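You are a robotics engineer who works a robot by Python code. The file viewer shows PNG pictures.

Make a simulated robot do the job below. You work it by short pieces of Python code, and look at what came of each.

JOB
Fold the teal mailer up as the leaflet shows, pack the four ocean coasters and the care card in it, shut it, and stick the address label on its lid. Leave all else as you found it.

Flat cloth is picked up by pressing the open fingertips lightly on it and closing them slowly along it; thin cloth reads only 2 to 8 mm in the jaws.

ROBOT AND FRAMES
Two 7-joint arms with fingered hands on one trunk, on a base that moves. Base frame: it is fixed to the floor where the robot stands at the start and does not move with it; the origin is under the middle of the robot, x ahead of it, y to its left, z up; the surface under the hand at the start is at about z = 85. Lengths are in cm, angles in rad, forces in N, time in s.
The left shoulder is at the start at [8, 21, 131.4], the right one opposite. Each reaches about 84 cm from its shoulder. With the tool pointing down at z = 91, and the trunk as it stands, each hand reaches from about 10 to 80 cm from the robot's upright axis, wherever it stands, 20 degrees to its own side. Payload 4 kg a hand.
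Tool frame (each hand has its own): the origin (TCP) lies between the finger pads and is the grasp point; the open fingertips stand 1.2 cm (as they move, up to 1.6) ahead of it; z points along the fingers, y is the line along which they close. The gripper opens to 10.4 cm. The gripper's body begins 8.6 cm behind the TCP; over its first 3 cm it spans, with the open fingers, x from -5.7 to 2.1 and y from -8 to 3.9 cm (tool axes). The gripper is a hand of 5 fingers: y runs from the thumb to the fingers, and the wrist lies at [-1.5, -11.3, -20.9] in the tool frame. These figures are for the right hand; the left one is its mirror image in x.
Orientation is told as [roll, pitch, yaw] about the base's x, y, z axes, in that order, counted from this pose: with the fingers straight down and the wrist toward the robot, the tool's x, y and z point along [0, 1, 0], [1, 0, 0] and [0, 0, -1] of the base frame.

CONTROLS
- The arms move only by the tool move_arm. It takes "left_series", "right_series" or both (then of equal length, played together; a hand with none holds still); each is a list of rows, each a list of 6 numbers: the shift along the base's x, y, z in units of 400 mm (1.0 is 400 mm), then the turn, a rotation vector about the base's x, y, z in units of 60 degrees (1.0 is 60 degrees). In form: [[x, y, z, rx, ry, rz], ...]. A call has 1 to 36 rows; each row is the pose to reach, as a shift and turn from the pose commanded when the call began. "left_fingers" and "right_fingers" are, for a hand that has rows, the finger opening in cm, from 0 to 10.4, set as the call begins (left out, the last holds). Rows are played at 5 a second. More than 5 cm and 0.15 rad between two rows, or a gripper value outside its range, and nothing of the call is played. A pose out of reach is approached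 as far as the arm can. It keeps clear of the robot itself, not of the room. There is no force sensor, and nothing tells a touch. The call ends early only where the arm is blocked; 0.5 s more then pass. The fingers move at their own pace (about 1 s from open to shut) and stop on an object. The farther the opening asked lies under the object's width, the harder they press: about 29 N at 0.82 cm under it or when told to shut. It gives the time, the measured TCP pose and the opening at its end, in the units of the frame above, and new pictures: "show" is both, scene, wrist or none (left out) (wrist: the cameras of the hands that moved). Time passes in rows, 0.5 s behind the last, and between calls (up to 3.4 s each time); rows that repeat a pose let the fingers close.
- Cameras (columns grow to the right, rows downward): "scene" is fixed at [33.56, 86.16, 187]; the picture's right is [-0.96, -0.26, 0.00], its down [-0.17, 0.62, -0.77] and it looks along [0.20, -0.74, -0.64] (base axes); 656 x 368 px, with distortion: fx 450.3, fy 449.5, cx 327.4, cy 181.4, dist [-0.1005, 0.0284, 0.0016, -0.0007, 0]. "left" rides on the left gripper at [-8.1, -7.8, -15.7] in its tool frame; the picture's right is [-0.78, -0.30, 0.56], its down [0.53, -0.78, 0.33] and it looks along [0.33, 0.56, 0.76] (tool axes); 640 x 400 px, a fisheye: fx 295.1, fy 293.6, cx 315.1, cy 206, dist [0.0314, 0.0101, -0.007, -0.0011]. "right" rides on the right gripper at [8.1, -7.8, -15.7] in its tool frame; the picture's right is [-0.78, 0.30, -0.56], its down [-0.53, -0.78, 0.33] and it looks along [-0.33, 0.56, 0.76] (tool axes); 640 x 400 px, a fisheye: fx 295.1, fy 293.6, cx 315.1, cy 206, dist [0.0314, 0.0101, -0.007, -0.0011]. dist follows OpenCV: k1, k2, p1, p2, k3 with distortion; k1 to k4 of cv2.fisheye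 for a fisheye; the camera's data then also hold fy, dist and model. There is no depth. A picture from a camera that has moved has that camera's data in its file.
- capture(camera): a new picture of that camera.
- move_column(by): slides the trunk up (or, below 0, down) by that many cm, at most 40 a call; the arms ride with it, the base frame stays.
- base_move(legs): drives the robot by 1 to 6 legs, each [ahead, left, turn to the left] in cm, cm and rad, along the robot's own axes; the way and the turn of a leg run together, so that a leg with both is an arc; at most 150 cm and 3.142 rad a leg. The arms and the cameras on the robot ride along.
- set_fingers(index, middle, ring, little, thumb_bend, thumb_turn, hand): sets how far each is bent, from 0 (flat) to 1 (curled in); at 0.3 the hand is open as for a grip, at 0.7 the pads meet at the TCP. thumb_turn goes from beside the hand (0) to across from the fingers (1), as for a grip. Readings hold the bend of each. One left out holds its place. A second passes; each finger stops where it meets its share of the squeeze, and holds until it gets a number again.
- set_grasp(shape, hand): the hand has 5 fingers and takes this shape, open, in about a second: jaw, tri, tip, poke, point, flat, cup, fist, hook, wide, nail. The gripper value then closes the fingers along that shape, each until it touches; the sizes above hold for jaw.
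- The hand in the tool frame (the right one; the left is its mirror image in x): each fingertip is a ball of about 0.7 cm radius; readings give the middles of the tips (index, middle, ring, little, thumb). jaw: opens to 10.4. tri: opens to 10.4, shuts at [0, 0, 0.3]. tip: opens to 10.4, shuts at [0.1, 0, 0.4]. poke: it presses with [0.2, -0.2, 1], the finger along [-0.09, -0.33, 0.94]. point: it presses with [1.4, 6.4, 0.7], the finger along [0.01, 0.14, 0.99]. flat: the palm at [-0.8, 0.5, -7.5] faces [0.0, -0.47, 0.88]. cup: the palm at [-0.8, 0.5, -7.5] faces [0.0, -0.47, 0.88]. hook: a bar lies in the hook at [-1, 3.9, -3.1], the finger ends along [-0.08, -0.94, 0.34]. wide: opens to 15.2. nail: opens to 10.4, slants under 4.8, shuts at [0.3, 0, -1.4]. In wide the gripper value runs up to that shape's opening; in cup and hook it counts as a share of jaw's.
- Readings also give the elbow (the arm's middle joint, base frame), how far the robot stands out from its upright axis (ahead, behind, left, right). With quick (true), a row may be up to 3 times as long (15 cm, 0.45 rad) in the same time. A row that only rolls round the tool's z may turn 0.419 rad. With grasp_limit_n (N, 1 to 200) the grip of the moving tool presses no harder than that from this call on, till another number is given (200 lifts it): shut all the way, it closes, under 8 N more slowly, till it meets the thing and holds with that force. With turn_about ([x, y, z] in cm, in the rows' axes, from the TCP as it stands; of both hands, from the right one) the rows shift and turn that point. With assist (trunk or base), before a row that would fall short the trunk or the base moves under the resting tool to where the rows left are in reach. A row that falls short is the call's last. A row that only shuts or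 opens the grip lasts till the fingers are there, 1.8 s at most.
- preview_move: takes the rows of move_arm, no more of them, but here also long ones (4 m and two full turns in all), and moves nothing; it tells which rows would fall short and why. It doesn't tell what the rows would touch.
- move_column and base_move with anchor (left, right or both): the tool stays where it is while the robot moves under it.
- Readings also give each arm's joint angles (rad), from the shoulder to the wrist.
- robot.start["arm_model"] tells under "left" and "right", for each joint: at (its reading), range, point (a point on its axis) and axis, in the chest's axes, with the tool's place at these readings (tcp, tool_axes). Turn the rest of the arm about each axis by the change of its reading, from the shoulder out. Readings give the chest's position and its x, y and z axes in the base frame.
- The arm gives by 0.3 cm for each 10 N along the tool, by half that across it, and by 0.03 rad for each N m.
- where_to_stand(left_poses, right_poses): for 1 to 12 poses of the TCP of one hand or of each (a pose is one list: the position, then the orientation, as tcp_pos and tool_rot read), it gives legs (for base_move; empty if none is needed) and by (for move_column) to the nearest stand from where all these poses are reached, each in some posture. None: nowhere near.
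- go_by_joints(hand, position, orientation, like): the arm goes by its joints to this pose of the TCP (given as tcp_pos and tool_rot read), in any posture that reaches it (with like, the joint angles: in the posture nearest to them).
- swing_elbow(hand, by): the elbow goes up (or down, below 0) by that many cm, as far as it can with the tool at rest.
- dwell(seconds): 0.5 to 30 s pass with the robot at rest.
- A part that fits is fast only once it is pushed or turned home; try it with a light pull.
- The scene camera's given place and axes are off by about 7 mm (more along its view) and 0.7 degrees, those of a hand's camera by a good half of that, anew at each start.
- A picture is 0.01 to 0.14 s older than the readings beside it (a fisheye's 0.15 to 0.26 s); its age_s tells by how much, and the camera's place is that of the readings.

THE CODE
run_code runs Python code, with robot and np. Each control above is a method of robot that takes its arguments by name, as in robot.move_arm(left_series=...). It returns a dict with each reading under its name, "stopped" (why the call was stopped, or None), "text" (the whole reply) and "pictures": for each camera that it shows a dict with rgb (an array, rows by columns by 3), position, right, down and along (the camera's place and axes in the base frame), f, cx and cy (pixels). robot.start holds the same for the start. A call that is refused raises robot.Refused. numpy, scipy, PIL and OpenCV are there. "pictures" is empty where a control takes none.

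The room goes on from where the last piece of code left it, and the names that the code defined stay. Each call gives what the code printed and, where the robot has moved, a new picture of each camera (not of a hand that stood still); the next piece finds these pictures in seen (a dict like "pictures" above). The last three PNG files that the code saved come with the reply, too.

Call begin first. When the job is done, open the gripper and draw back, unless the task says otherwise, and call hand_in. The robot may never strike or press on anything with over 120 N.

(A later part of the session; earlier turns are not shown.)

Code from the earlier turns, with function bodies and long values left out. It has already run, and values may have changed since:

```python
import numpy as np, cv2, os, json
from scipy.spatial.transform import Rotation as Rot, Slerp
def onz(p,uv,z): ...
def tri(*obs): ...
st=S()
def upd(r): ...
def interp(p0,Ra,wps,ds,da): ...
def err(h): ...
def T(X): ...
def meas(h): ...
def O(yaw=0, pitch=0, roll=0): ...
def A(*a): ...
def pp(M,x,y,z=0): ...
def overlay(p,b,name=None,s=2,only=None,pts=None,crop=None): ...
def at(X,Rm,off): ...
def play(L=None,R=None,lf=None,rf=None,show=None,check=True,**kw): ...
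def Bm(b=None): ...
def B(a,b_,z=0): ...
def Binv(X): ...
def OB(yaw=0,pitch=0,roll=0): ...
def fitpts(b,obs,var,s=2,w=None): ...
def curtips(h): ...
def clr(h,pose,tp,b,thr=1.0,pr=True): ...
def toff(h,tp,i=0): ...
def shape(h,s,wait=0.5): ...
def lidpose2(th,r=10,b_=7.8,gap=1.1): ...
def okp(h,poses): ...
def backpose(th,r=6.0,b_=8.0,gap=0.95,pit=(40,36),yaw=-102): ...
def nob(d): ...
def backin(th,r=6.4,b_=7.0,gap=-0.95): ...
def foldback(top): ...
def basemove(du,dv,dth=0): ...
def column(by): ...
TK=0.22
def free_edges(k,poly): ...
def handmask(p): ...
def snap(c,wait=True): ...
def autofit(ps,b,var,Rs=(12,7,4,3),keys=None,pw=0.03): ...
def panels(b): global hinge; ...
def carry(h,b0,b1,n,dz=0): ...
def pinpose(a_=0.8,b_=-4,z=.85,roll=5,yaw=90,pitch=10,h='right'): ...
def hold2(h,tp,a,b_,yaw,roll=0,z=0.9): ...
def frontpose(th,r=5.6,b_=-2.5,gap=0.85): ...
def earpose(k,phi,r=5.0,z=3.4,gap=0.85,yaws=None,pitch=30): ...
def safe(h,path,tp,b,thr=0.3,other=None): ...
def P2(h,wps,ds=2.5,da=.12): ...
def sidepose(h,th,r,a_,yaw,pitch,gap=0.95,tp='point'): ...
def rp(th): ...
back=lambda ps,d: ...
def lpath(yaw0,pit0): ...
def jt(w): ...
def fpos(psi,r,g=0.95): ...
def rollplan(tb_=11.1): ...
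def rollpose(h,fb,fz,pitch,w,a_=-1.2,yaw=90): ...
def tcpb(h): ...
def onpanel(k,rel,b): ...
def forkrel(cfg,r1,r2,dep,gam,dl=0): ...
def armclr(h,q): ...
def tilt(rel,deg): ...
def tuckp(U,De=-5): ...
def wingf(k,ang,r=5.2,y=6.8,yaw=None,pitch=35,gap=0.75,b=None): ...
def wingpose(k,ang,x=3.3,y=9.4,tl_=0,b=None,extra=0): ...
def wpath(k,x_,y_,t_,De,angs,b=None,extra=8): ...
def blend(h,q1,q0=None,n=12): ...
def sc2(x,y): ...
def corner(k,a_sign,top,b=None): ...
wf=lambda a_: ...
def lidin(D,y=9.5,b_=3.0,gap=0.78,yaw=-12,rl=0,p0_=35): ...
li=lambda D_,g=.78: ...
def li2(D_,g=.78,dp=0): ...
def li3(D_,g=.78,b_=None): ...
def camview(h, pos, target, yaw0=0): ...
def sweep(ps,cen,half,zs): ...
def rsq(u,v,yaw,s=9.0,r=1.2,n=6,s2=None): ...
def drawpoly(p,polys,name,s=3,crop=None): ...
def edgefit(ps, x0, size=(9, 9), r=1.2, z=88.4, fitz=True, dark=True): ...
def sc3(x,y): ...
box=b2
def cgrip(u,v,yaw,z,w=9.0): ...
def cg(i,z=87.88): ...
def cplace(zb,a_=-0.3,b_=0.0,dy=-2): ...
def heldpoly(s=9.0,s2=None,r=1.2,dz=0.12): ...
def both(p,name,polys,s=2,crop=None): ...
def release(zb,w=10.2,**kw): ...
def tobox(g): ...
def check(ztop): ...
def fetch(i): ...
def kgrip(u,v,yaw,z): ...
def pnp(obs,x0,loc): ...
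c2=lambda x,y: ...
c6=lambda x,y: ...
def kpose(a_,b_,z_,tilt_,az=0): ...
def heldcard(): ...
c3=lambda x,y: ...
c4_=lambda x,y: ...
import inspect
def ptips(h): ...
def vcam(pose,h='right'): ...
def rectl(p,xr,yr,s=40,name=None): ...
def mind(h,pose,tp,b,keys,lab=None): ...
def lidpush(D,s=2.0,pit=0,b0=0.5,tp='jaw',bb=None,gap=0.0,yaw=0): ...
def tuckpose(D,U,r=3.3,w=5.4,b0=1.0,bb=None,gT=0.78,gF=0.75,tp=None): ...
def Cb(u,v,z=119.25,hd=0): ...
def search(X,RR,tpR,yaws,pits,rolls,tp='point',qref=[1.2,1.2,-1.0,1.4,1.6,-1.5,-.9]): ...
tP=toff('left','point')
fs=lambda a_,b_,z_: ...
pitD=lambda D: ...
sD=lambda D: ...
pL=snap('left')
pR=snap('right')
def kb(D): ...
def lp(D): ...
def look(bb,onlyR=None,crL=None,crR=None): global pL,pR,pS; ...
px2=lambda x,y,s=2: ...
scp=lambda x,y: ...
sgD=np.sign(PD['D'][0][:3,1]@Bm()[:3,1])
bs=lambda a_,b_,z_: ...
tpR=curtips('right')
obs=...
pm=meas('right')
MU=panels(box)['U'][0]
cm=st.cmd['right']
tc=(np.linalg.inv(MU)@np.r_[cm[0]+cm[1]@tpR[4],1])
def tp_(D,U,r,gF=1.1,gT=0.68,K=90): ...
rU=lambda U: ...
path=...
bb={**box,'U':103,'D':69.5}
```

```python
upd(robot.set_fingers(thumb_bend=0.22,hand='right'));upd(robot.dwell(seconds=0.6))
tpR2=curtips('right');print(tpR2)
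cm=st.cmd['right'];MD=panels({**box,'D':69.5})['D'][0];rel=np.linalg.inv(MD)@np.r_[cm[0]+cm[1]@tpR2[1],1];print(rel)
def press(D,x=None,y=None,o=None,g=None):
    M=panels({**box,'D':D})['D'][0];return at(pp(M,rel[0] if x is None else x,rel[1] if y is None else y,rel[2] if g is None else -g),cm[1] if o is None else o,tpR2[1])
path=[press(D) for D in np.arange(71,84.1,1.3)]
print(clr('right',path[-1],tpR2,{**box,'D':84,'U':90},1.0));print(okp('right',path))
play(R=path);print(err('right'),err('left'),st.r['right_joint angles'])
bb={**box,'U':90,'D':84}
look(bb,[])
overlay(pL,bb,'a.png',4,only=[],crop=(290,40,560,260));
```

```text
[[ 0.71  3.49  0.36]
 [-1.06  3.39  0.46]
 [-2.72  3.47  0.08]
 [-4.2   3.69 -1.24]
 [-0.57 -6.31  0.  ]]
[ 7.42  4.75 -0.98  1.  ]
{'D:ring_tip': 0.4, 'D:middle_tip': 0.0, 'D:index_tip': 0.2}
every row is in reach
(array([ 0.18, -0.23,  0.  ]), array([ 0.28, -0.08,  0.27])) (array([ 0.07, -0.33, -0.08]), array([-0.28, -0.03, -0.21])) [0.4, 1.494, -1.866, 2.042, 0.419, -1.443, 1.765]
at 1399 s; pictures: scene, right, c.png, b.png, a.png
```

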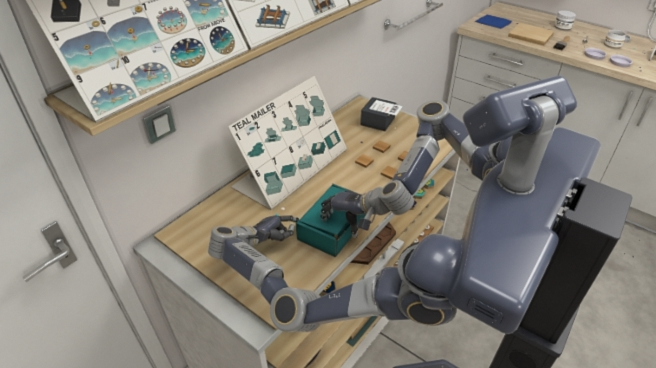

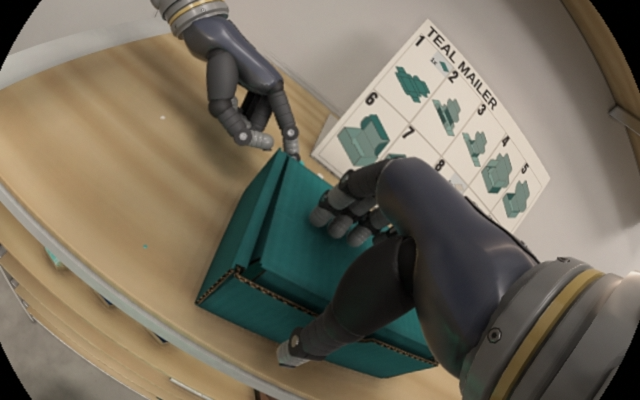

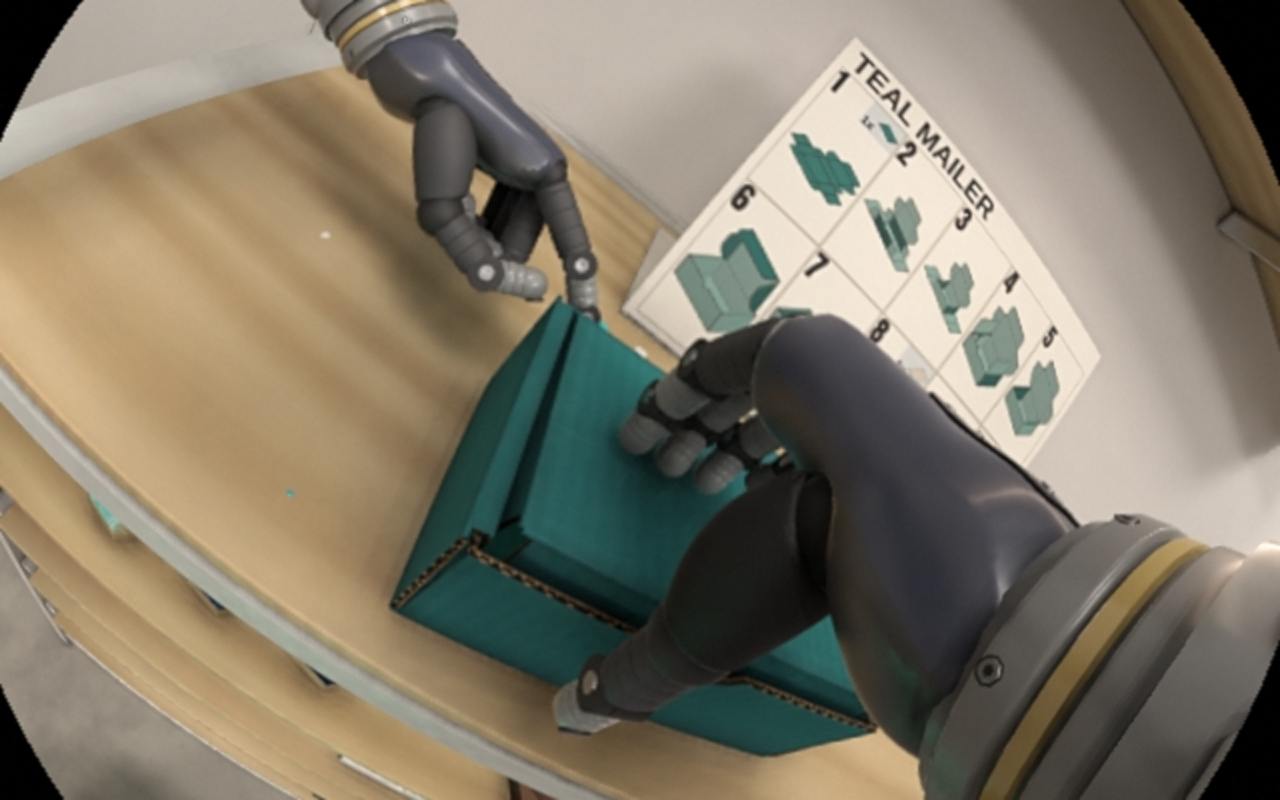

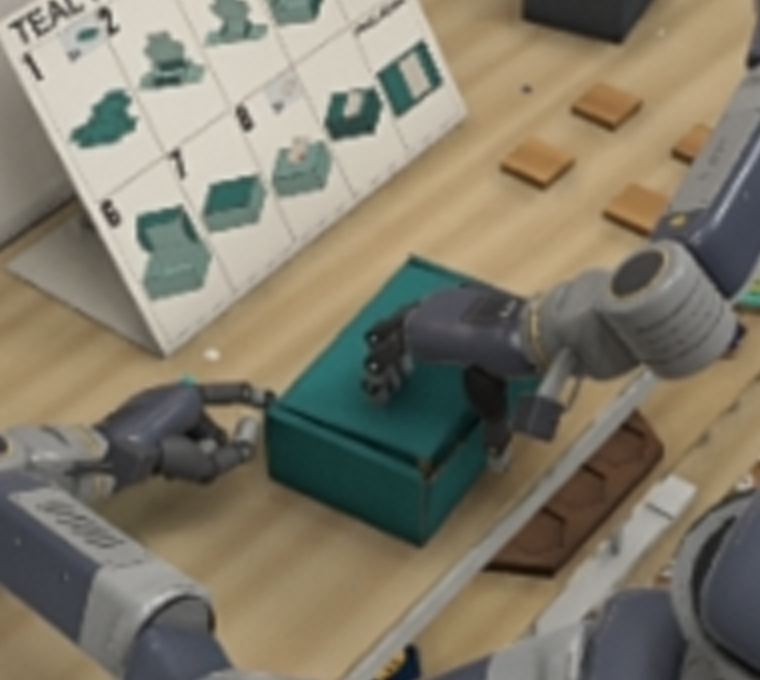

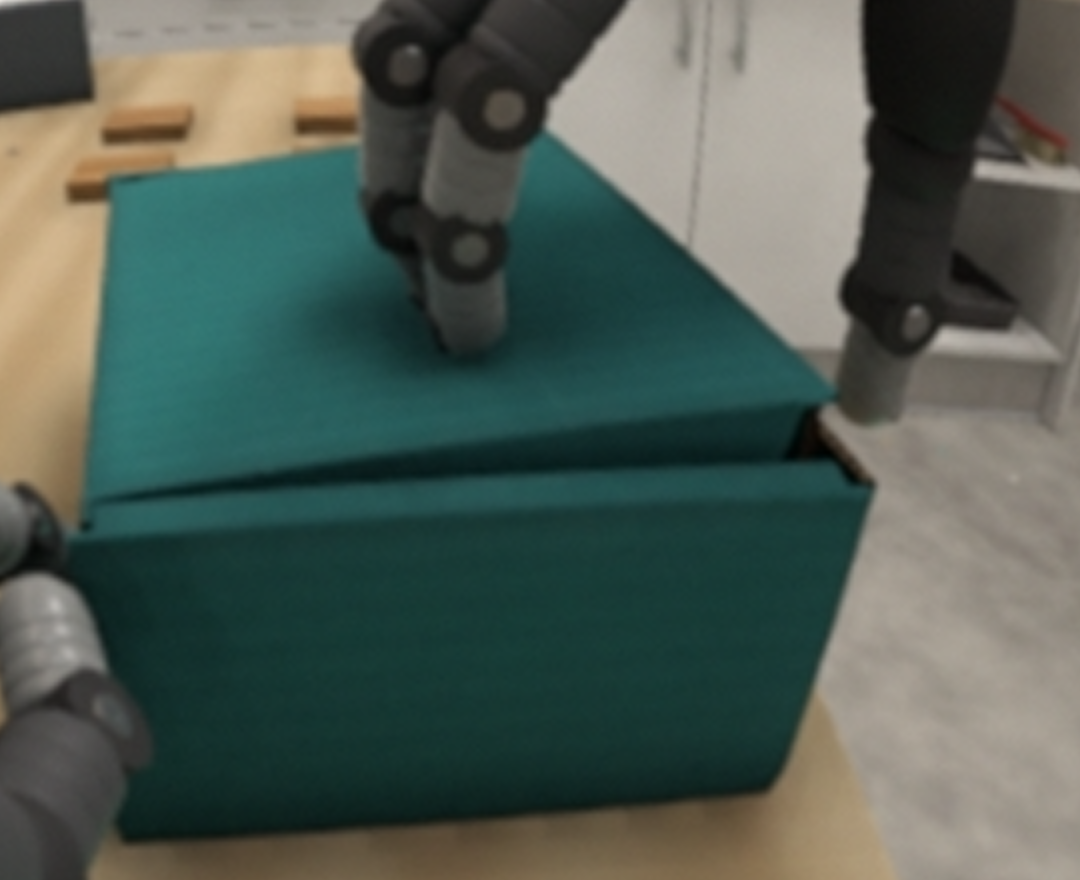

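```python
o2=OB(0,8);y0=0.3*np.sign(rel[1])
c=st.cmd['right']
play(R=P2('right',[(c[0]+A(0,0,1.5),c[1]),press(78,11.0,y0,o2,1.3)],1.0,.06))
pL=snap('left');overlay(pL,bb,'b.png',4,only=[],crop=(290,40,560,260));
path=[press(D,11.0,y0,o2,0.98) for D in np.arange(79,90.1,1.0)]
play(R=path);print(err('right'),st.r['right_joint angles'])
pL=snap('left');pR=snap('right');overlay(pL,bb,'a.png',4,only=[],crop=(290,40,560,260));overlay(pR,bb,'c.png',2,only=[]);
```

```text
(array([ 0.12, -0.19, -0.01]), array([ 0.14, -0.24,  0.09])) [0.586, 1.529, -1.822, 2.171, 0.585, -1.401, 1.663]
at 1406 s; pictures: scene, right, b.png, a.png, c.png
```

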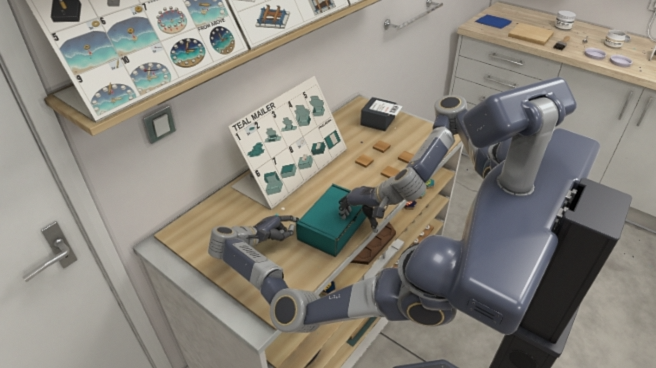

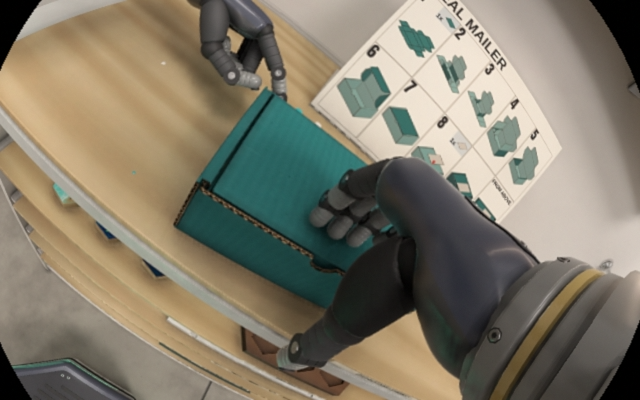

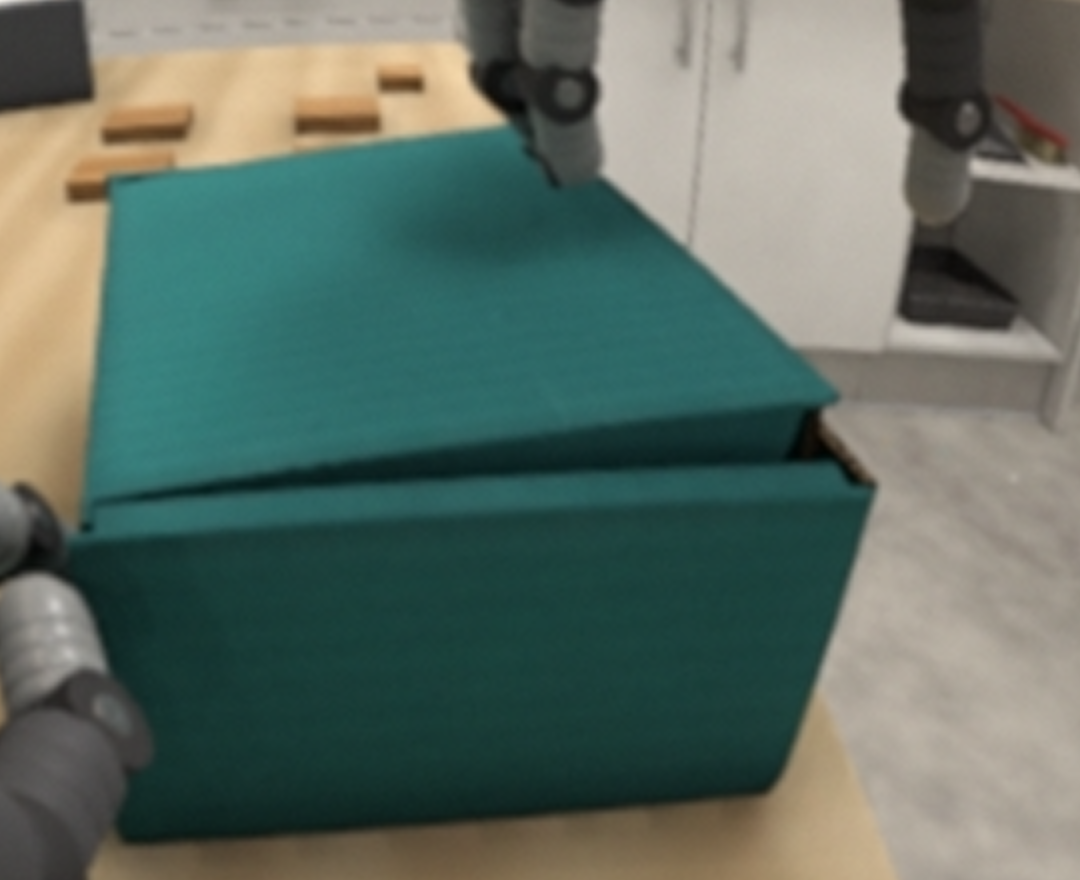

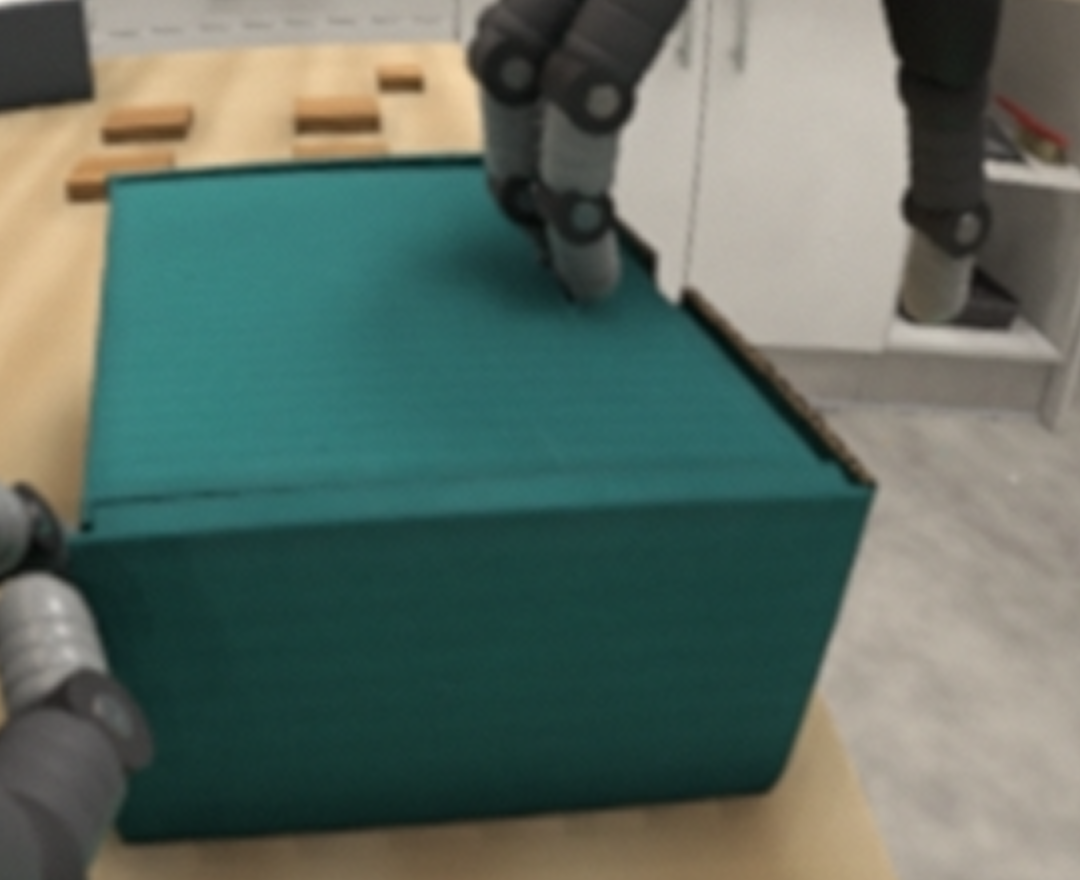

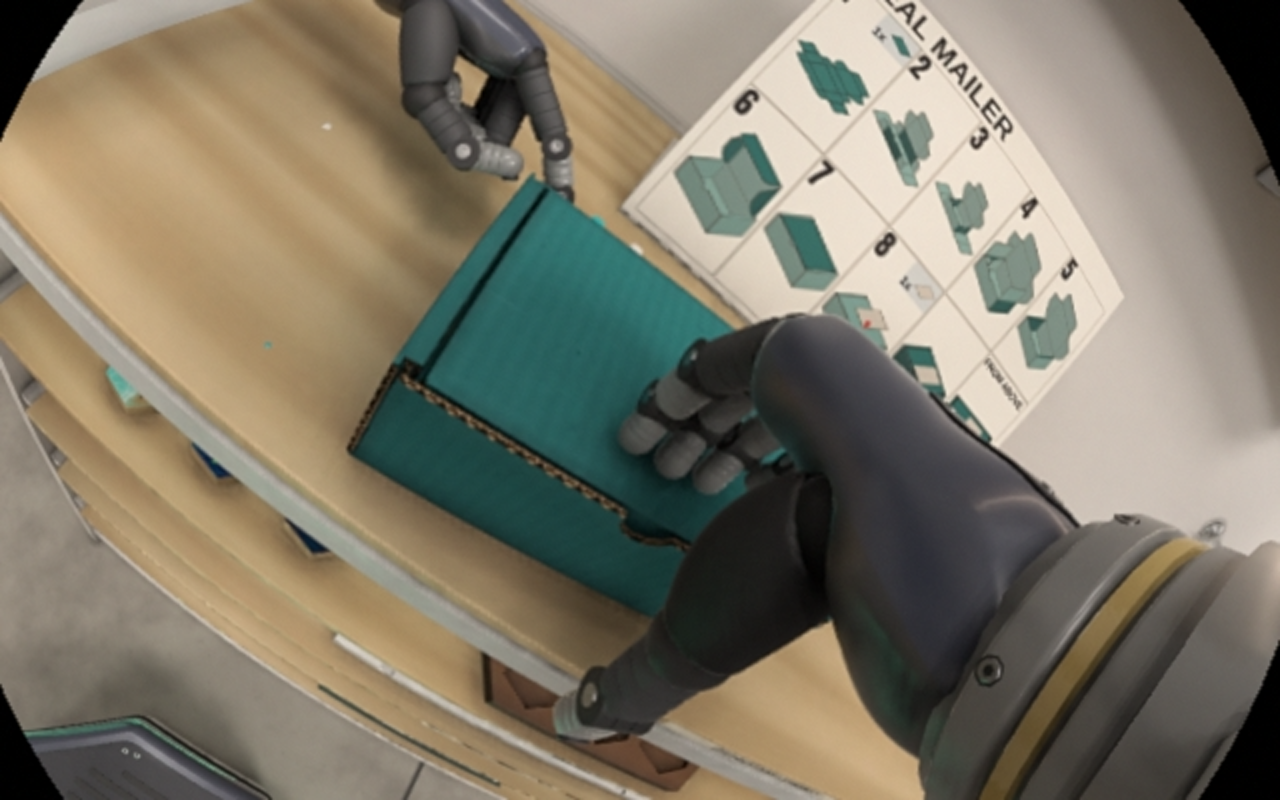

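```python
c=st.cmd['right']
play(R=P2('right',[(c[0]+A(0,0,1.0),c[1])],0.4)+interp(c[0]+A(0,0,1.0),c[1],[(c[0]+A(0,-2,9),c[1])],2.5,.1))
box.update(D=90,U=88,WL=89,WR=89)
play(L=P2('left',[bs(9.5,8.5,5.2),bs(9.5,14,6)],1.5))
upd(robot.dwell(seconds=3))
pL=snap('left');pR=snap('right');pS=snap('scene');overlay(pL,box,'a.png',4,only=[],crop=(290,20,560,240));overlay(pR,box,'c.png',3,only=[],crop=(120,80,450,380));overlay(pS,box,'b.png',6,only=[],crop=(270,160,400,270));
```

```text
at 1415 s; pictures: scene, right, left, a.png, c.png, b.png
```

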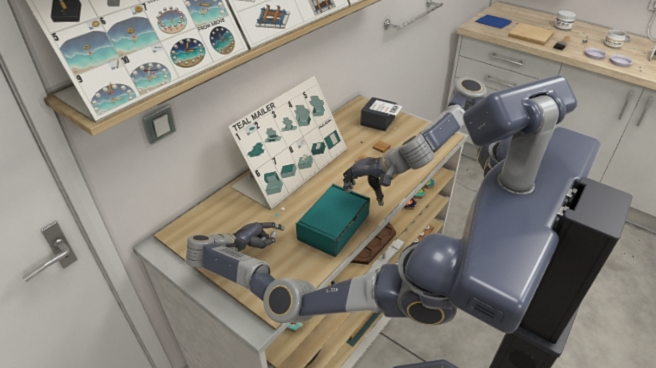

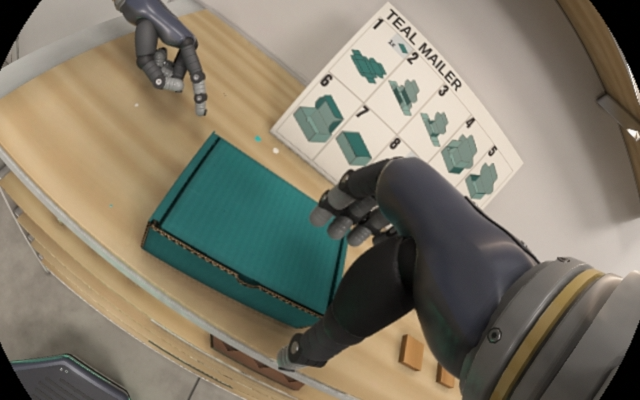

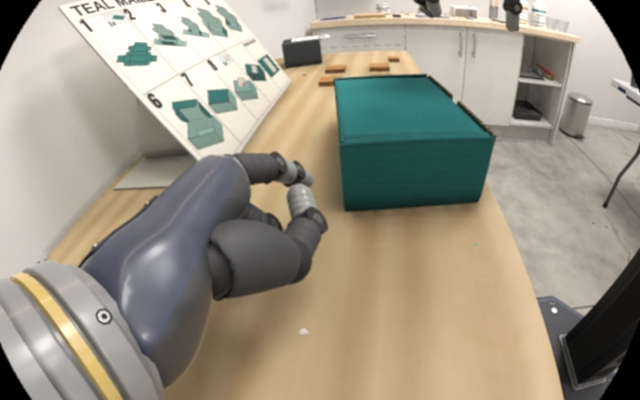

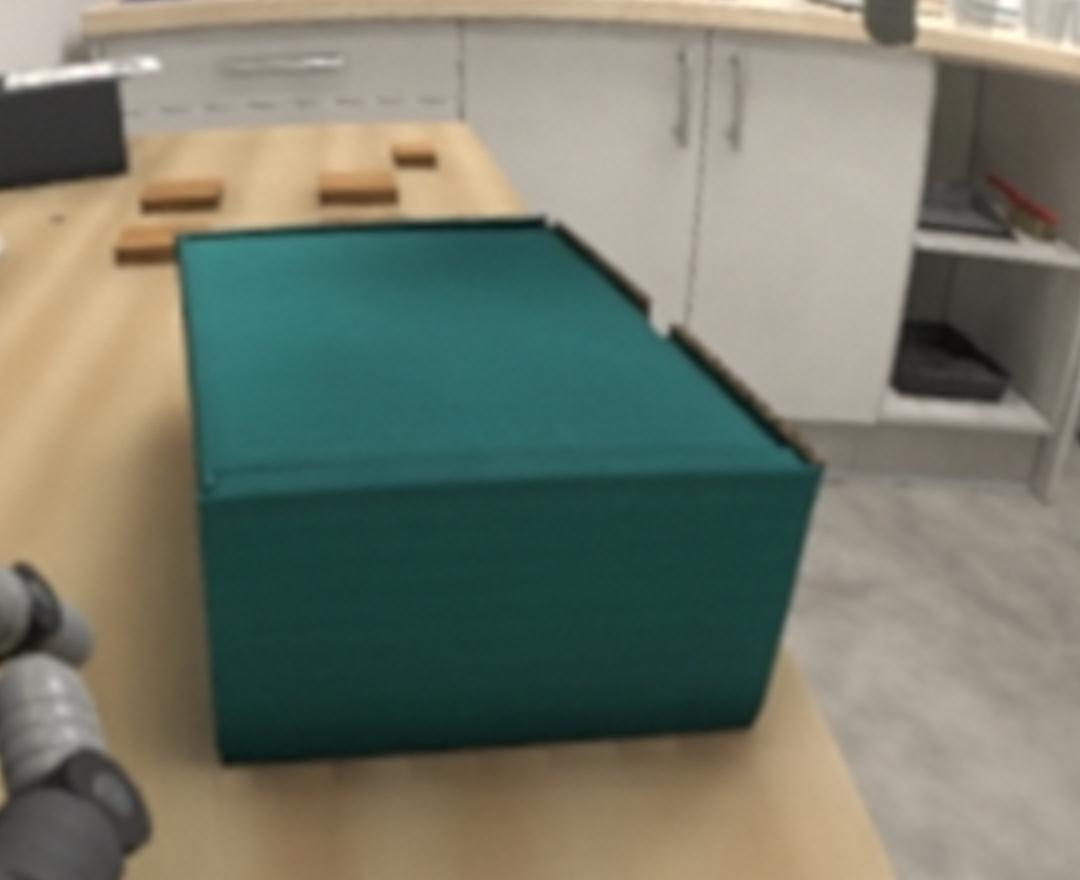

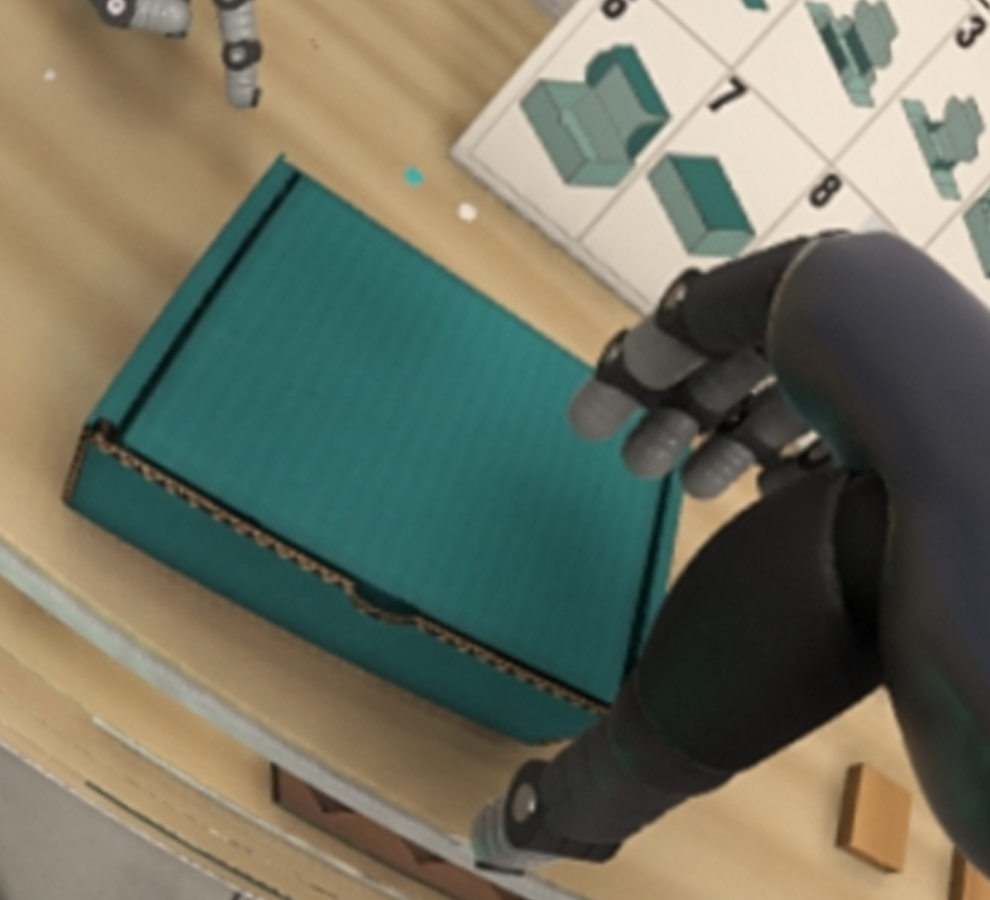

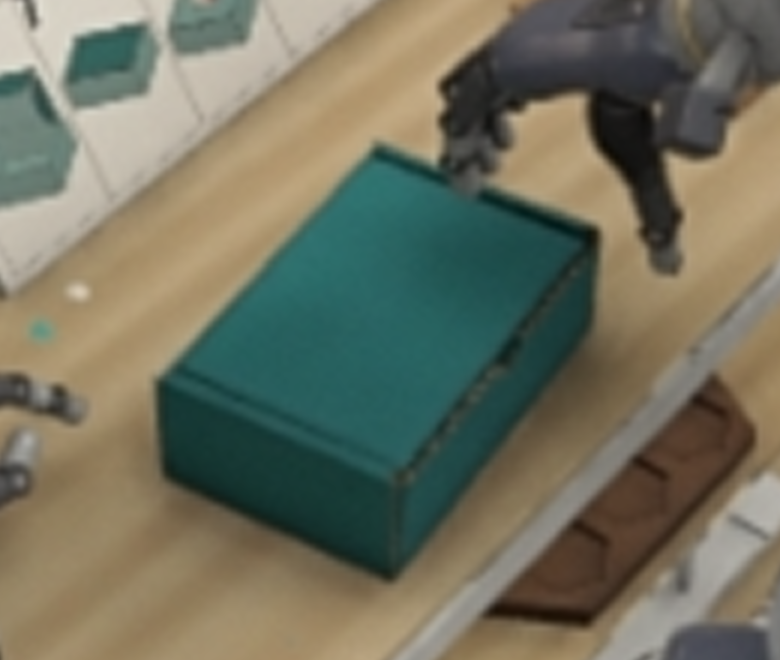

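```python
pathL=safe('left',P2('left',[at(B(6,22,14),OB(-65,12,-15),tP),(A(54,44,110),O(-55,5))],3),'point',box,1.0)
pathR=safe('right',P2('right',[(A(56,-8,112),O(10,5))],3),curtips('right'),box,1.0)
print(okp('left',pathL),okp('right',pathR))
play(L=pathL,R=pathR)
shape('right','jaw');
basemove(3.5,-46,0)
print(st.cmd['left'][0],st.cmd['right'][0],st.r['left_joint angles'],st.r['right_joint angles'])
pL=snap('left');pR=snap('right');pS=snap('scene');overlay(pL,box,'a.png',2,only=[]);overlay(pR,box,'c.png',2,only=[]);
```

```text
every row is in reach every row is in reach
base [  9.03 -25.03] 0.5
[ 57.59  -1.23 110.11] [ 59.88 -53.16 111.71] [1.023, 1.335, -0.894, 1.614, 1.662, -1.58, -0.426] [1.257, 1.703, -1.196, 1.805, 1.492, -1.229, 0.445]
at 1424 s; pictures: scene, right, left, a.png, c.png
```

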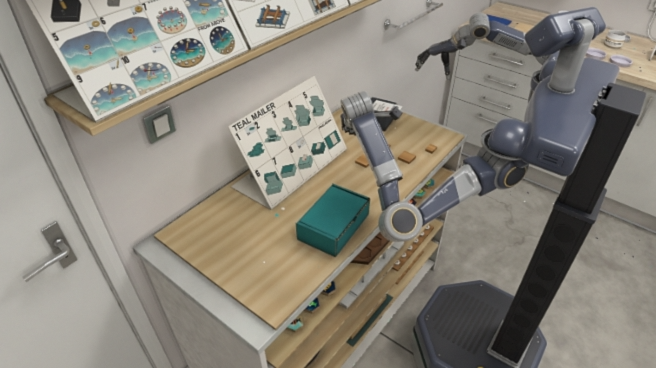

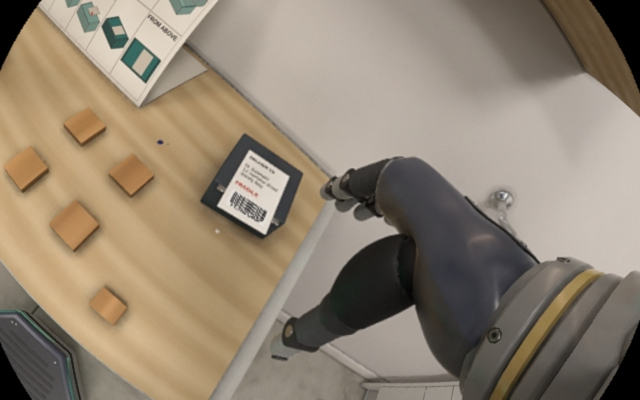

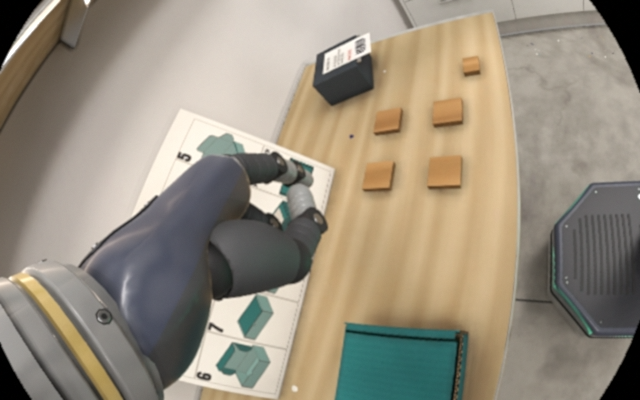

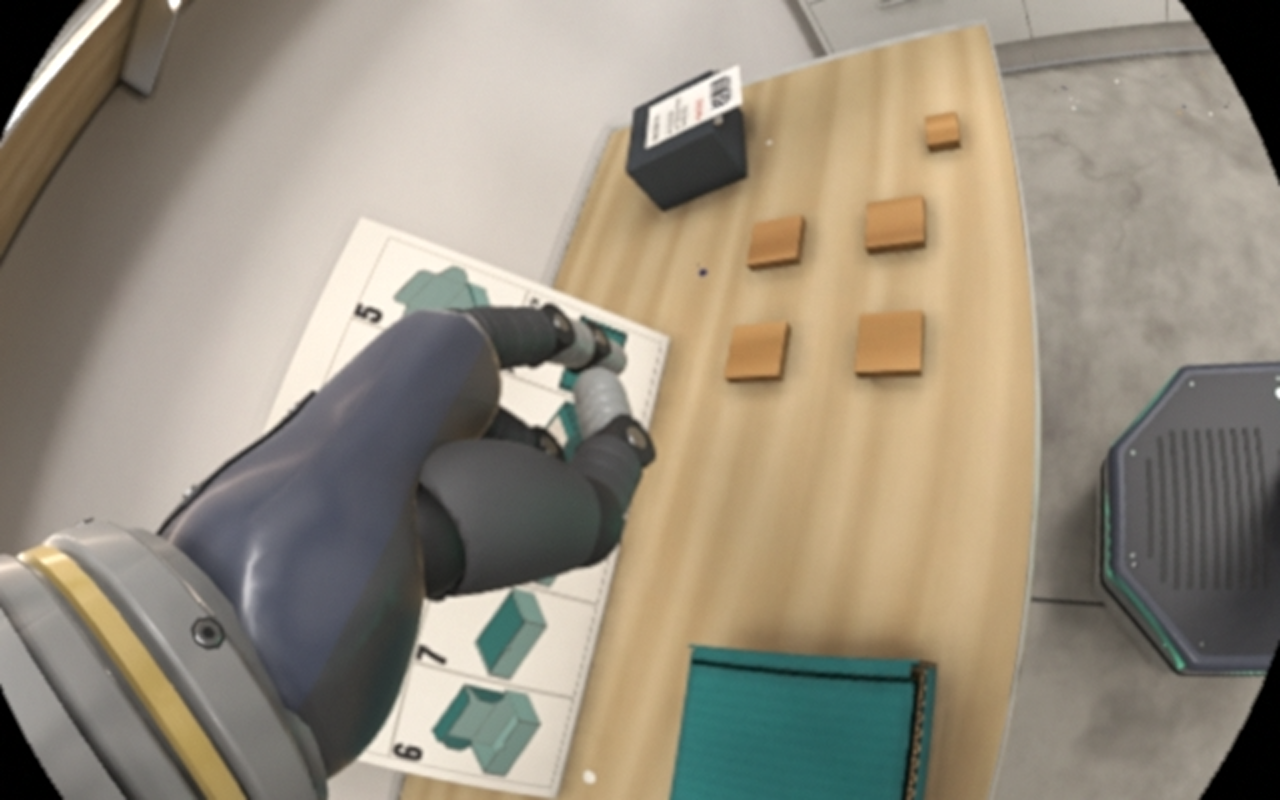

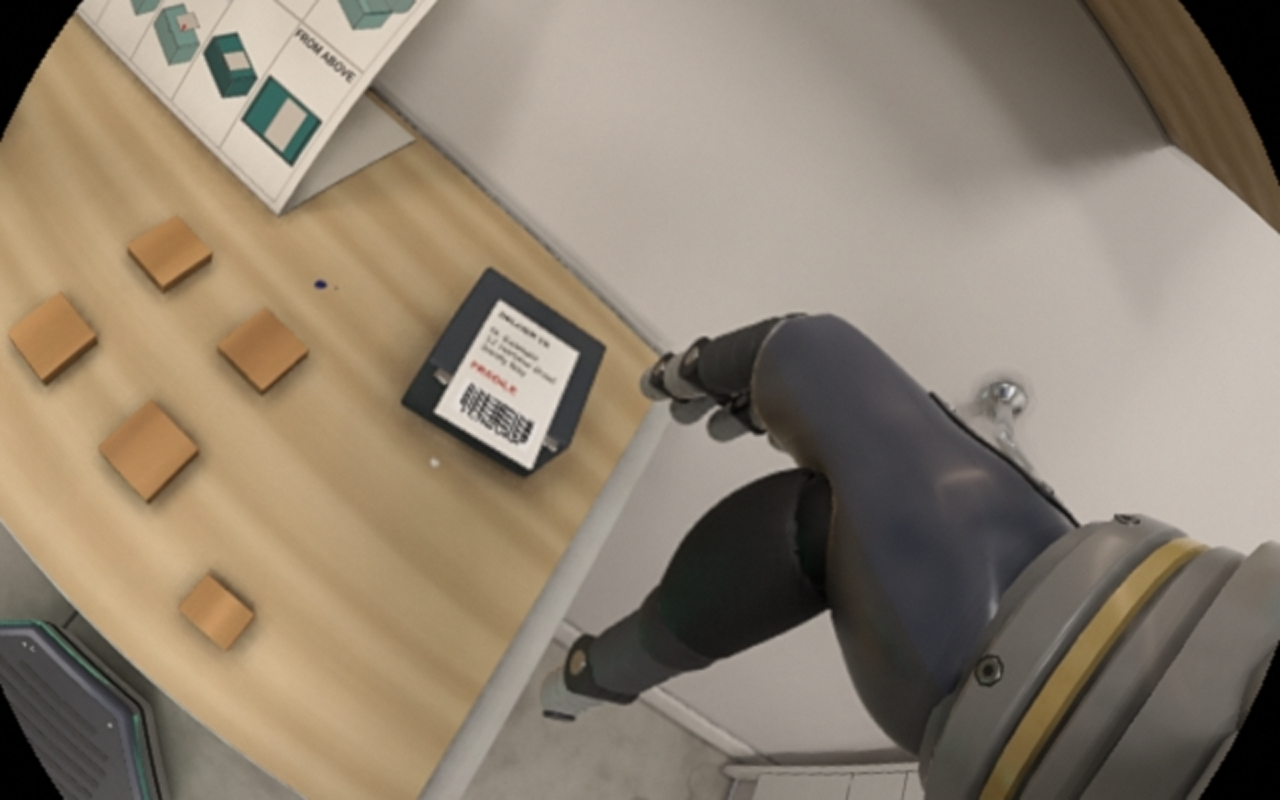

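```python
LV=[pR]
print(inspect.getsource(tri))
for px in [(499,299),(579,350),(531,470),(435,411)]: print(onz(pR,px2(*px),93.8).round(2))
pathR=P2('right',[(A(72,-57,103),O(10,0))],3)
pathL=P2('left',[(A(62,-20,104),O(-60,15,-10)),at(A(72,-33,94),O(-72,18,-25),tP)],3)
safe('left',pathL,'point',box,2.0,other=(pathR[-1],'jaw'))
print(okp('left',pathL),okp('right',pathR))
play(L=pathL,R=pathR)
print(st.r['left_joint angles'],st.r['right_joint angles'])
pL=snap('left');pR=snap('right');LV+=[pR,pL];overlay(pL,box,'a.png',4,only=[],crop=(230,20,500,240));overlay(pR,box,'c.png',4,only=[],crop=(120,80,380,320));
```

```text
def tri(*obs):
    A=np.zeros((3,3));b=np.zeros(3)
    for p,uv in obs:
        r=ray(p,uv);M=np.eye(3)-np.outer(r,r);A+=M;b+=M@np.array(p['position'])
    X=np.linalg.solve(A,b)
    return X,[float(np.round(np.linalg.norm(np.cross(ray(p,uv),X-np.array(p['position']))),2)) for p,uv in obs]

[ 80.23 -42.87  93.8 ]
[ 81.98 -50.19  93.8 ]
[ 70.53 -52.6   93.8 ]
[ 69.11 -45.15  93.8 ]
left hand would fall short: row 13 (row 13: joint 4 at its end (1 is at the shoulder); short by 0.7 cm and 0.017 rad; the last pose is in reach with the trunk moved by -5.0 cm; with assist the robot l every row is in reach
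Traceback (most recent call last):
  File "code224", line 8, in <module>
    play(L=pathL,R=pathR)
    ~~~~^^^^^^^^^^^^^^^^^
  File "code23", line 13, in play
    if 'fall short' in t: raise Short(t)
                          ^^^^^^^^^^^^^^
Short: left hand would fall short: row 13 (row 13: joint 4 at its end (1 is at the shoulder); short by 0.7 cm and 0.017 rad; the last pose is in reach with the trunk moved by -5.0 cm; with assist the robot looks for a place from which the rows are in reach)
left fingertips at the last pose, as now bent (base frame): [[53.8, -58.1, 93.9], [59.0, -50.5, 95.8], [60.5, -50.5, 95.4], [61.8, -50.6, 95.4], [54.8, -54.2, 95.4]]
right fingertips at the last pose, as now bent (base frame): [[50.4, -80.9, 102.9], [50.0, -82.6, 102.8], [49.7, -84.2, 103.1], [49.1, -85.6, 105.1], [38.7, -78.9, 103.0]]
at 1424 s; pictures: scene
```

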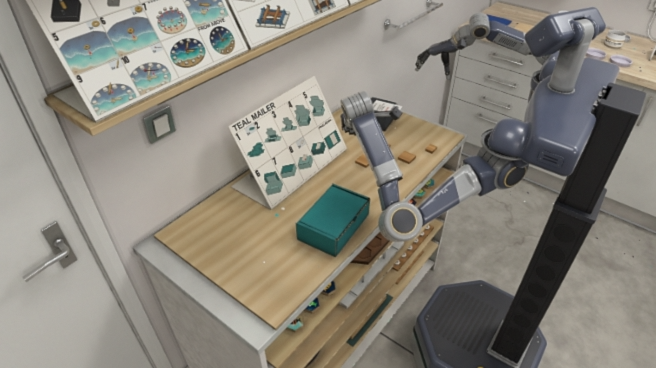

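```python
pathL=P2('left',[(A(60,-16,105),O(-58,12,-8)),at(A(68,-32,96),O(-60,20,-18),tP)],3)
safe('left',pathL,'point',box,2.0,other=(pathR[-1],'jaw'))
print(okp('left',pathL),okp('right',pathR))
play(L=pathL,R=pathR)
print(st.r['left_joint angles'],st.r['right_joint angles'],T(st.r['left_elbow']))
pL=snap('left');pR=snap('right');LV+=[pR,pL];overlay(pL,box,'a.png',4,only=[],crop=(230,20,500,240));overlay(pR,box,'c.png',4,only=[],crop=(120,80,380,320));
```

```text
every row is in reach every row is in reach
[0.407, 0.983, -1.012, 1.124, 1.637, -1.08, -0.679] [0.941, 1.574, -1.388, 1.257, 1.421, -1.108, 0.157] [ 38.59   7.16 101.89]
at 1429 s; pictures: scene, right, left, a.png, c.png
```

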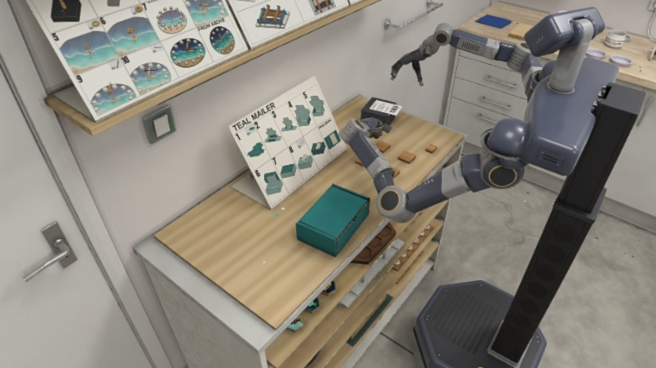

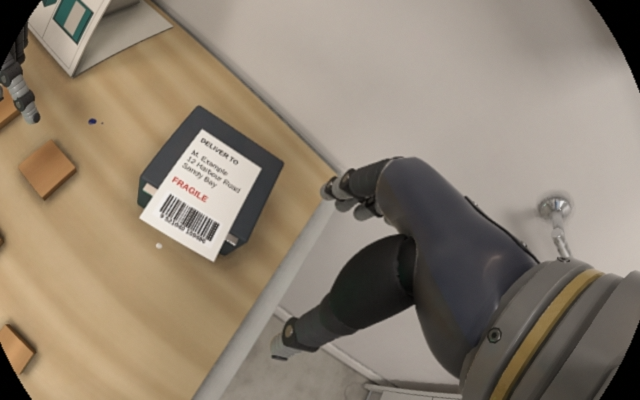

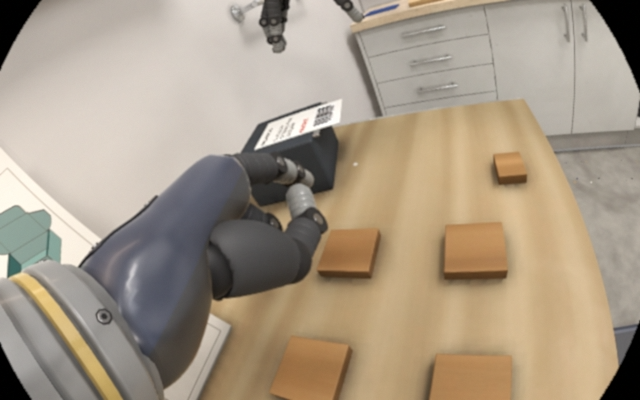

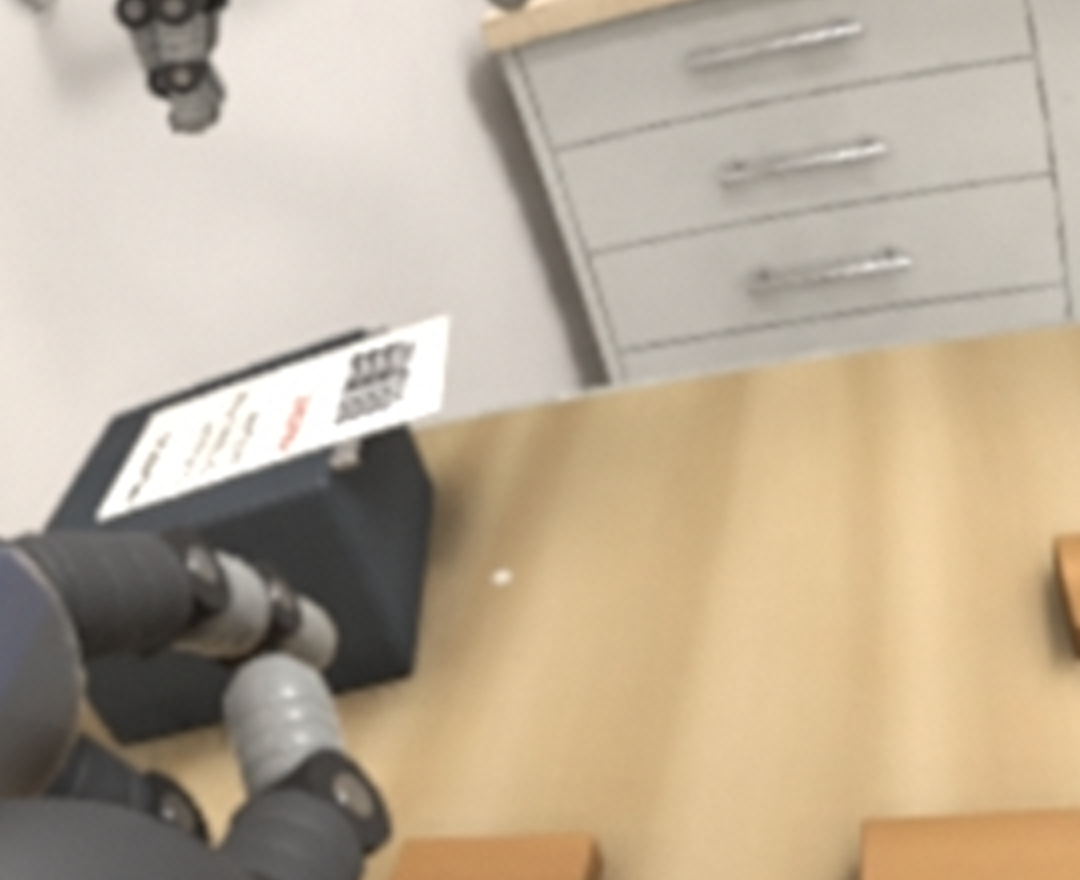

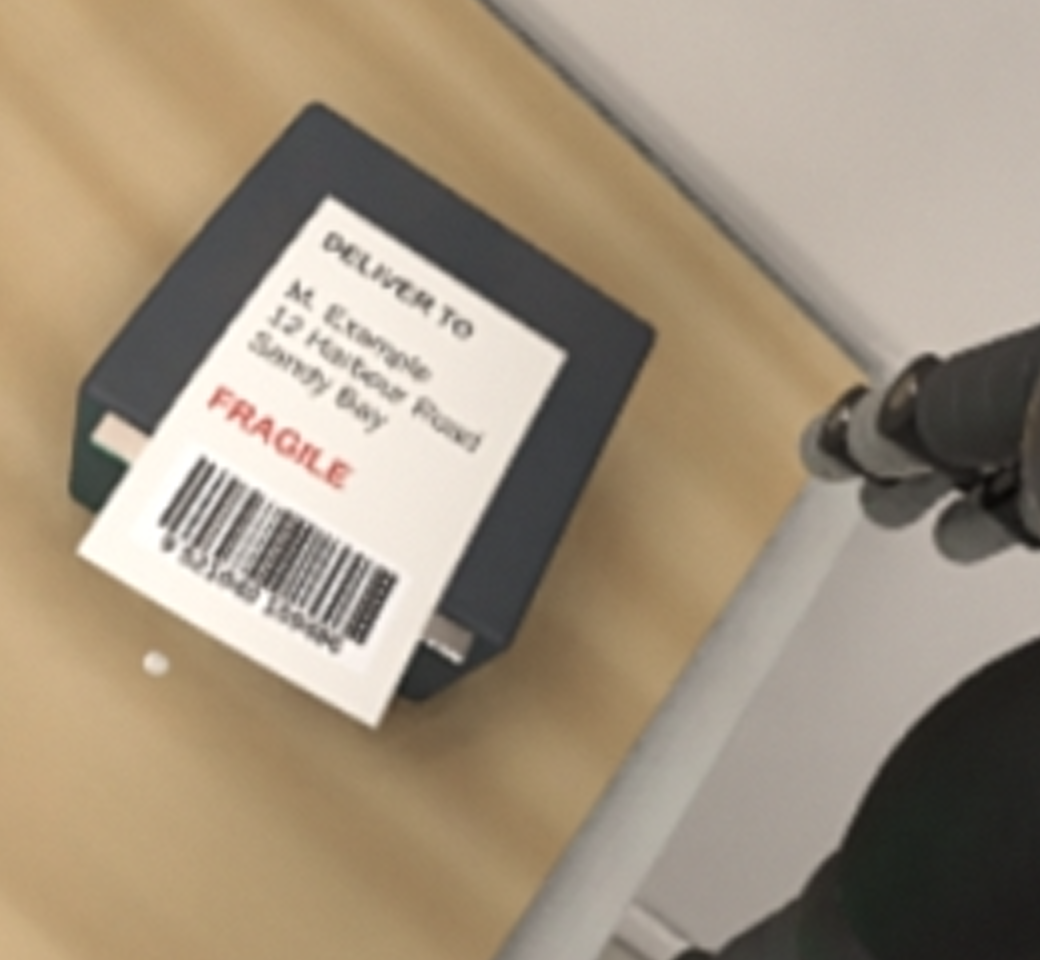

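```python
cR=lambda x,y:((x+.5)/4-.5+120,(y+.5)/4-.5+80);cL=lambda x,y:((x+.5)/4-.5+230,(y+.5)/4-.5+20)
lab={'BL':[(LV[0],px2(499,299)),(pR,cR(329,195)),(pL,cL(97,521))],'BR':[(LV[0],px2(579,350)),(pR,cR(568,353)),(pL,cL(152,416))],
'FR':[(LV[0],px2(531,470)),(pR,cR(377,729)),(pL,cL(450,314))],'FL':[(LV[0],px2(435,411)),(pR,cR(77,553)),(pL,cL(442,409))]}
LP={}
for k,o in lab.items():
    X,e=tri(*o);X2,e2=tri(*o[:2]);LP[k]=X;print(k,X.round(2),e,X2.round(2),e2)
print(np.linalg.norm(LP['BL']-LP['FL']),np.linalg.norm(LP['BR']-LP['FR']),np.linalg.norm(LP['BL']-LP['BR']),np.linalg.norm(LP['FL']-LP['FR']))
print('bar L',tri((pR,cR(93,435)),(pL,cL(357,462))),'top FL',tri((pR,cR(82,388)),(pL,cL(325,484))),'bot FL',tri((pR,cR(72,494)),(pL,cL(412,674))))
zl=np.mean([v[2] for v in LP.values()])
for nm,px in [('top FL',(82,388)),('top FR',(513,640)),('top BR',(656,331)),('top BL',(316,101)),('barL',(93,435)),('barR',(462,657)),('barL0',(108,410)),('barR0',(474,630))]: print(nm,onz(pR,cR(*px),zl-.1).round(2))
```

```text
BL [ 80.42 -42.89  93.68] [0.07, 0.05, 0.04] [ 80.6  -42.85  93.42] [0.03, 0.03]
BR [ 82.05 -50.31  93.69] [0.12, 0.14, 0.04] [ 81.82 -50.31  93.94] [0.13, 0.13]
FR [ 70.73 -52.68  93.67] [0.11, 0.07, 0.12] [ 70.78 -52.72  93.42] [0.05, 0.05]
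FL [ 69.21 -45.19  93.71] [0.06, 0.06, 0.06] [ 69.22 -45.19  93.58] [0.04, 0.04]
11.446898236076702 11.56812798100345 7.598617594292376 7.640345855450654
bar L (array([ 71.52, -43.53,  93.43]), [0.04, 0.04]) top FL (array([ 72.16, -42.53,  93.46]), [0.06, 0.06]) bot FL (array([ 72.2 , -42.58,  86.37]), [0.08, 0.08])
top FL [ 72.05 -42.6   93.59]
top FR [ 74.62 -54.03  93.59]
top BR [ 84.75 -51.87  93.59]
top BL [ 82.47 -40.53  93.59]
barL [ 71.43 -43.59  93.59]
barR [ 73.42 -53.3   93.59]
barL0 [ 72.1  -43.4   93.59]
barR0 [ 74.15 -53.13  93.59]
at 1429 s; pictures: none, as the robot has not moved
```

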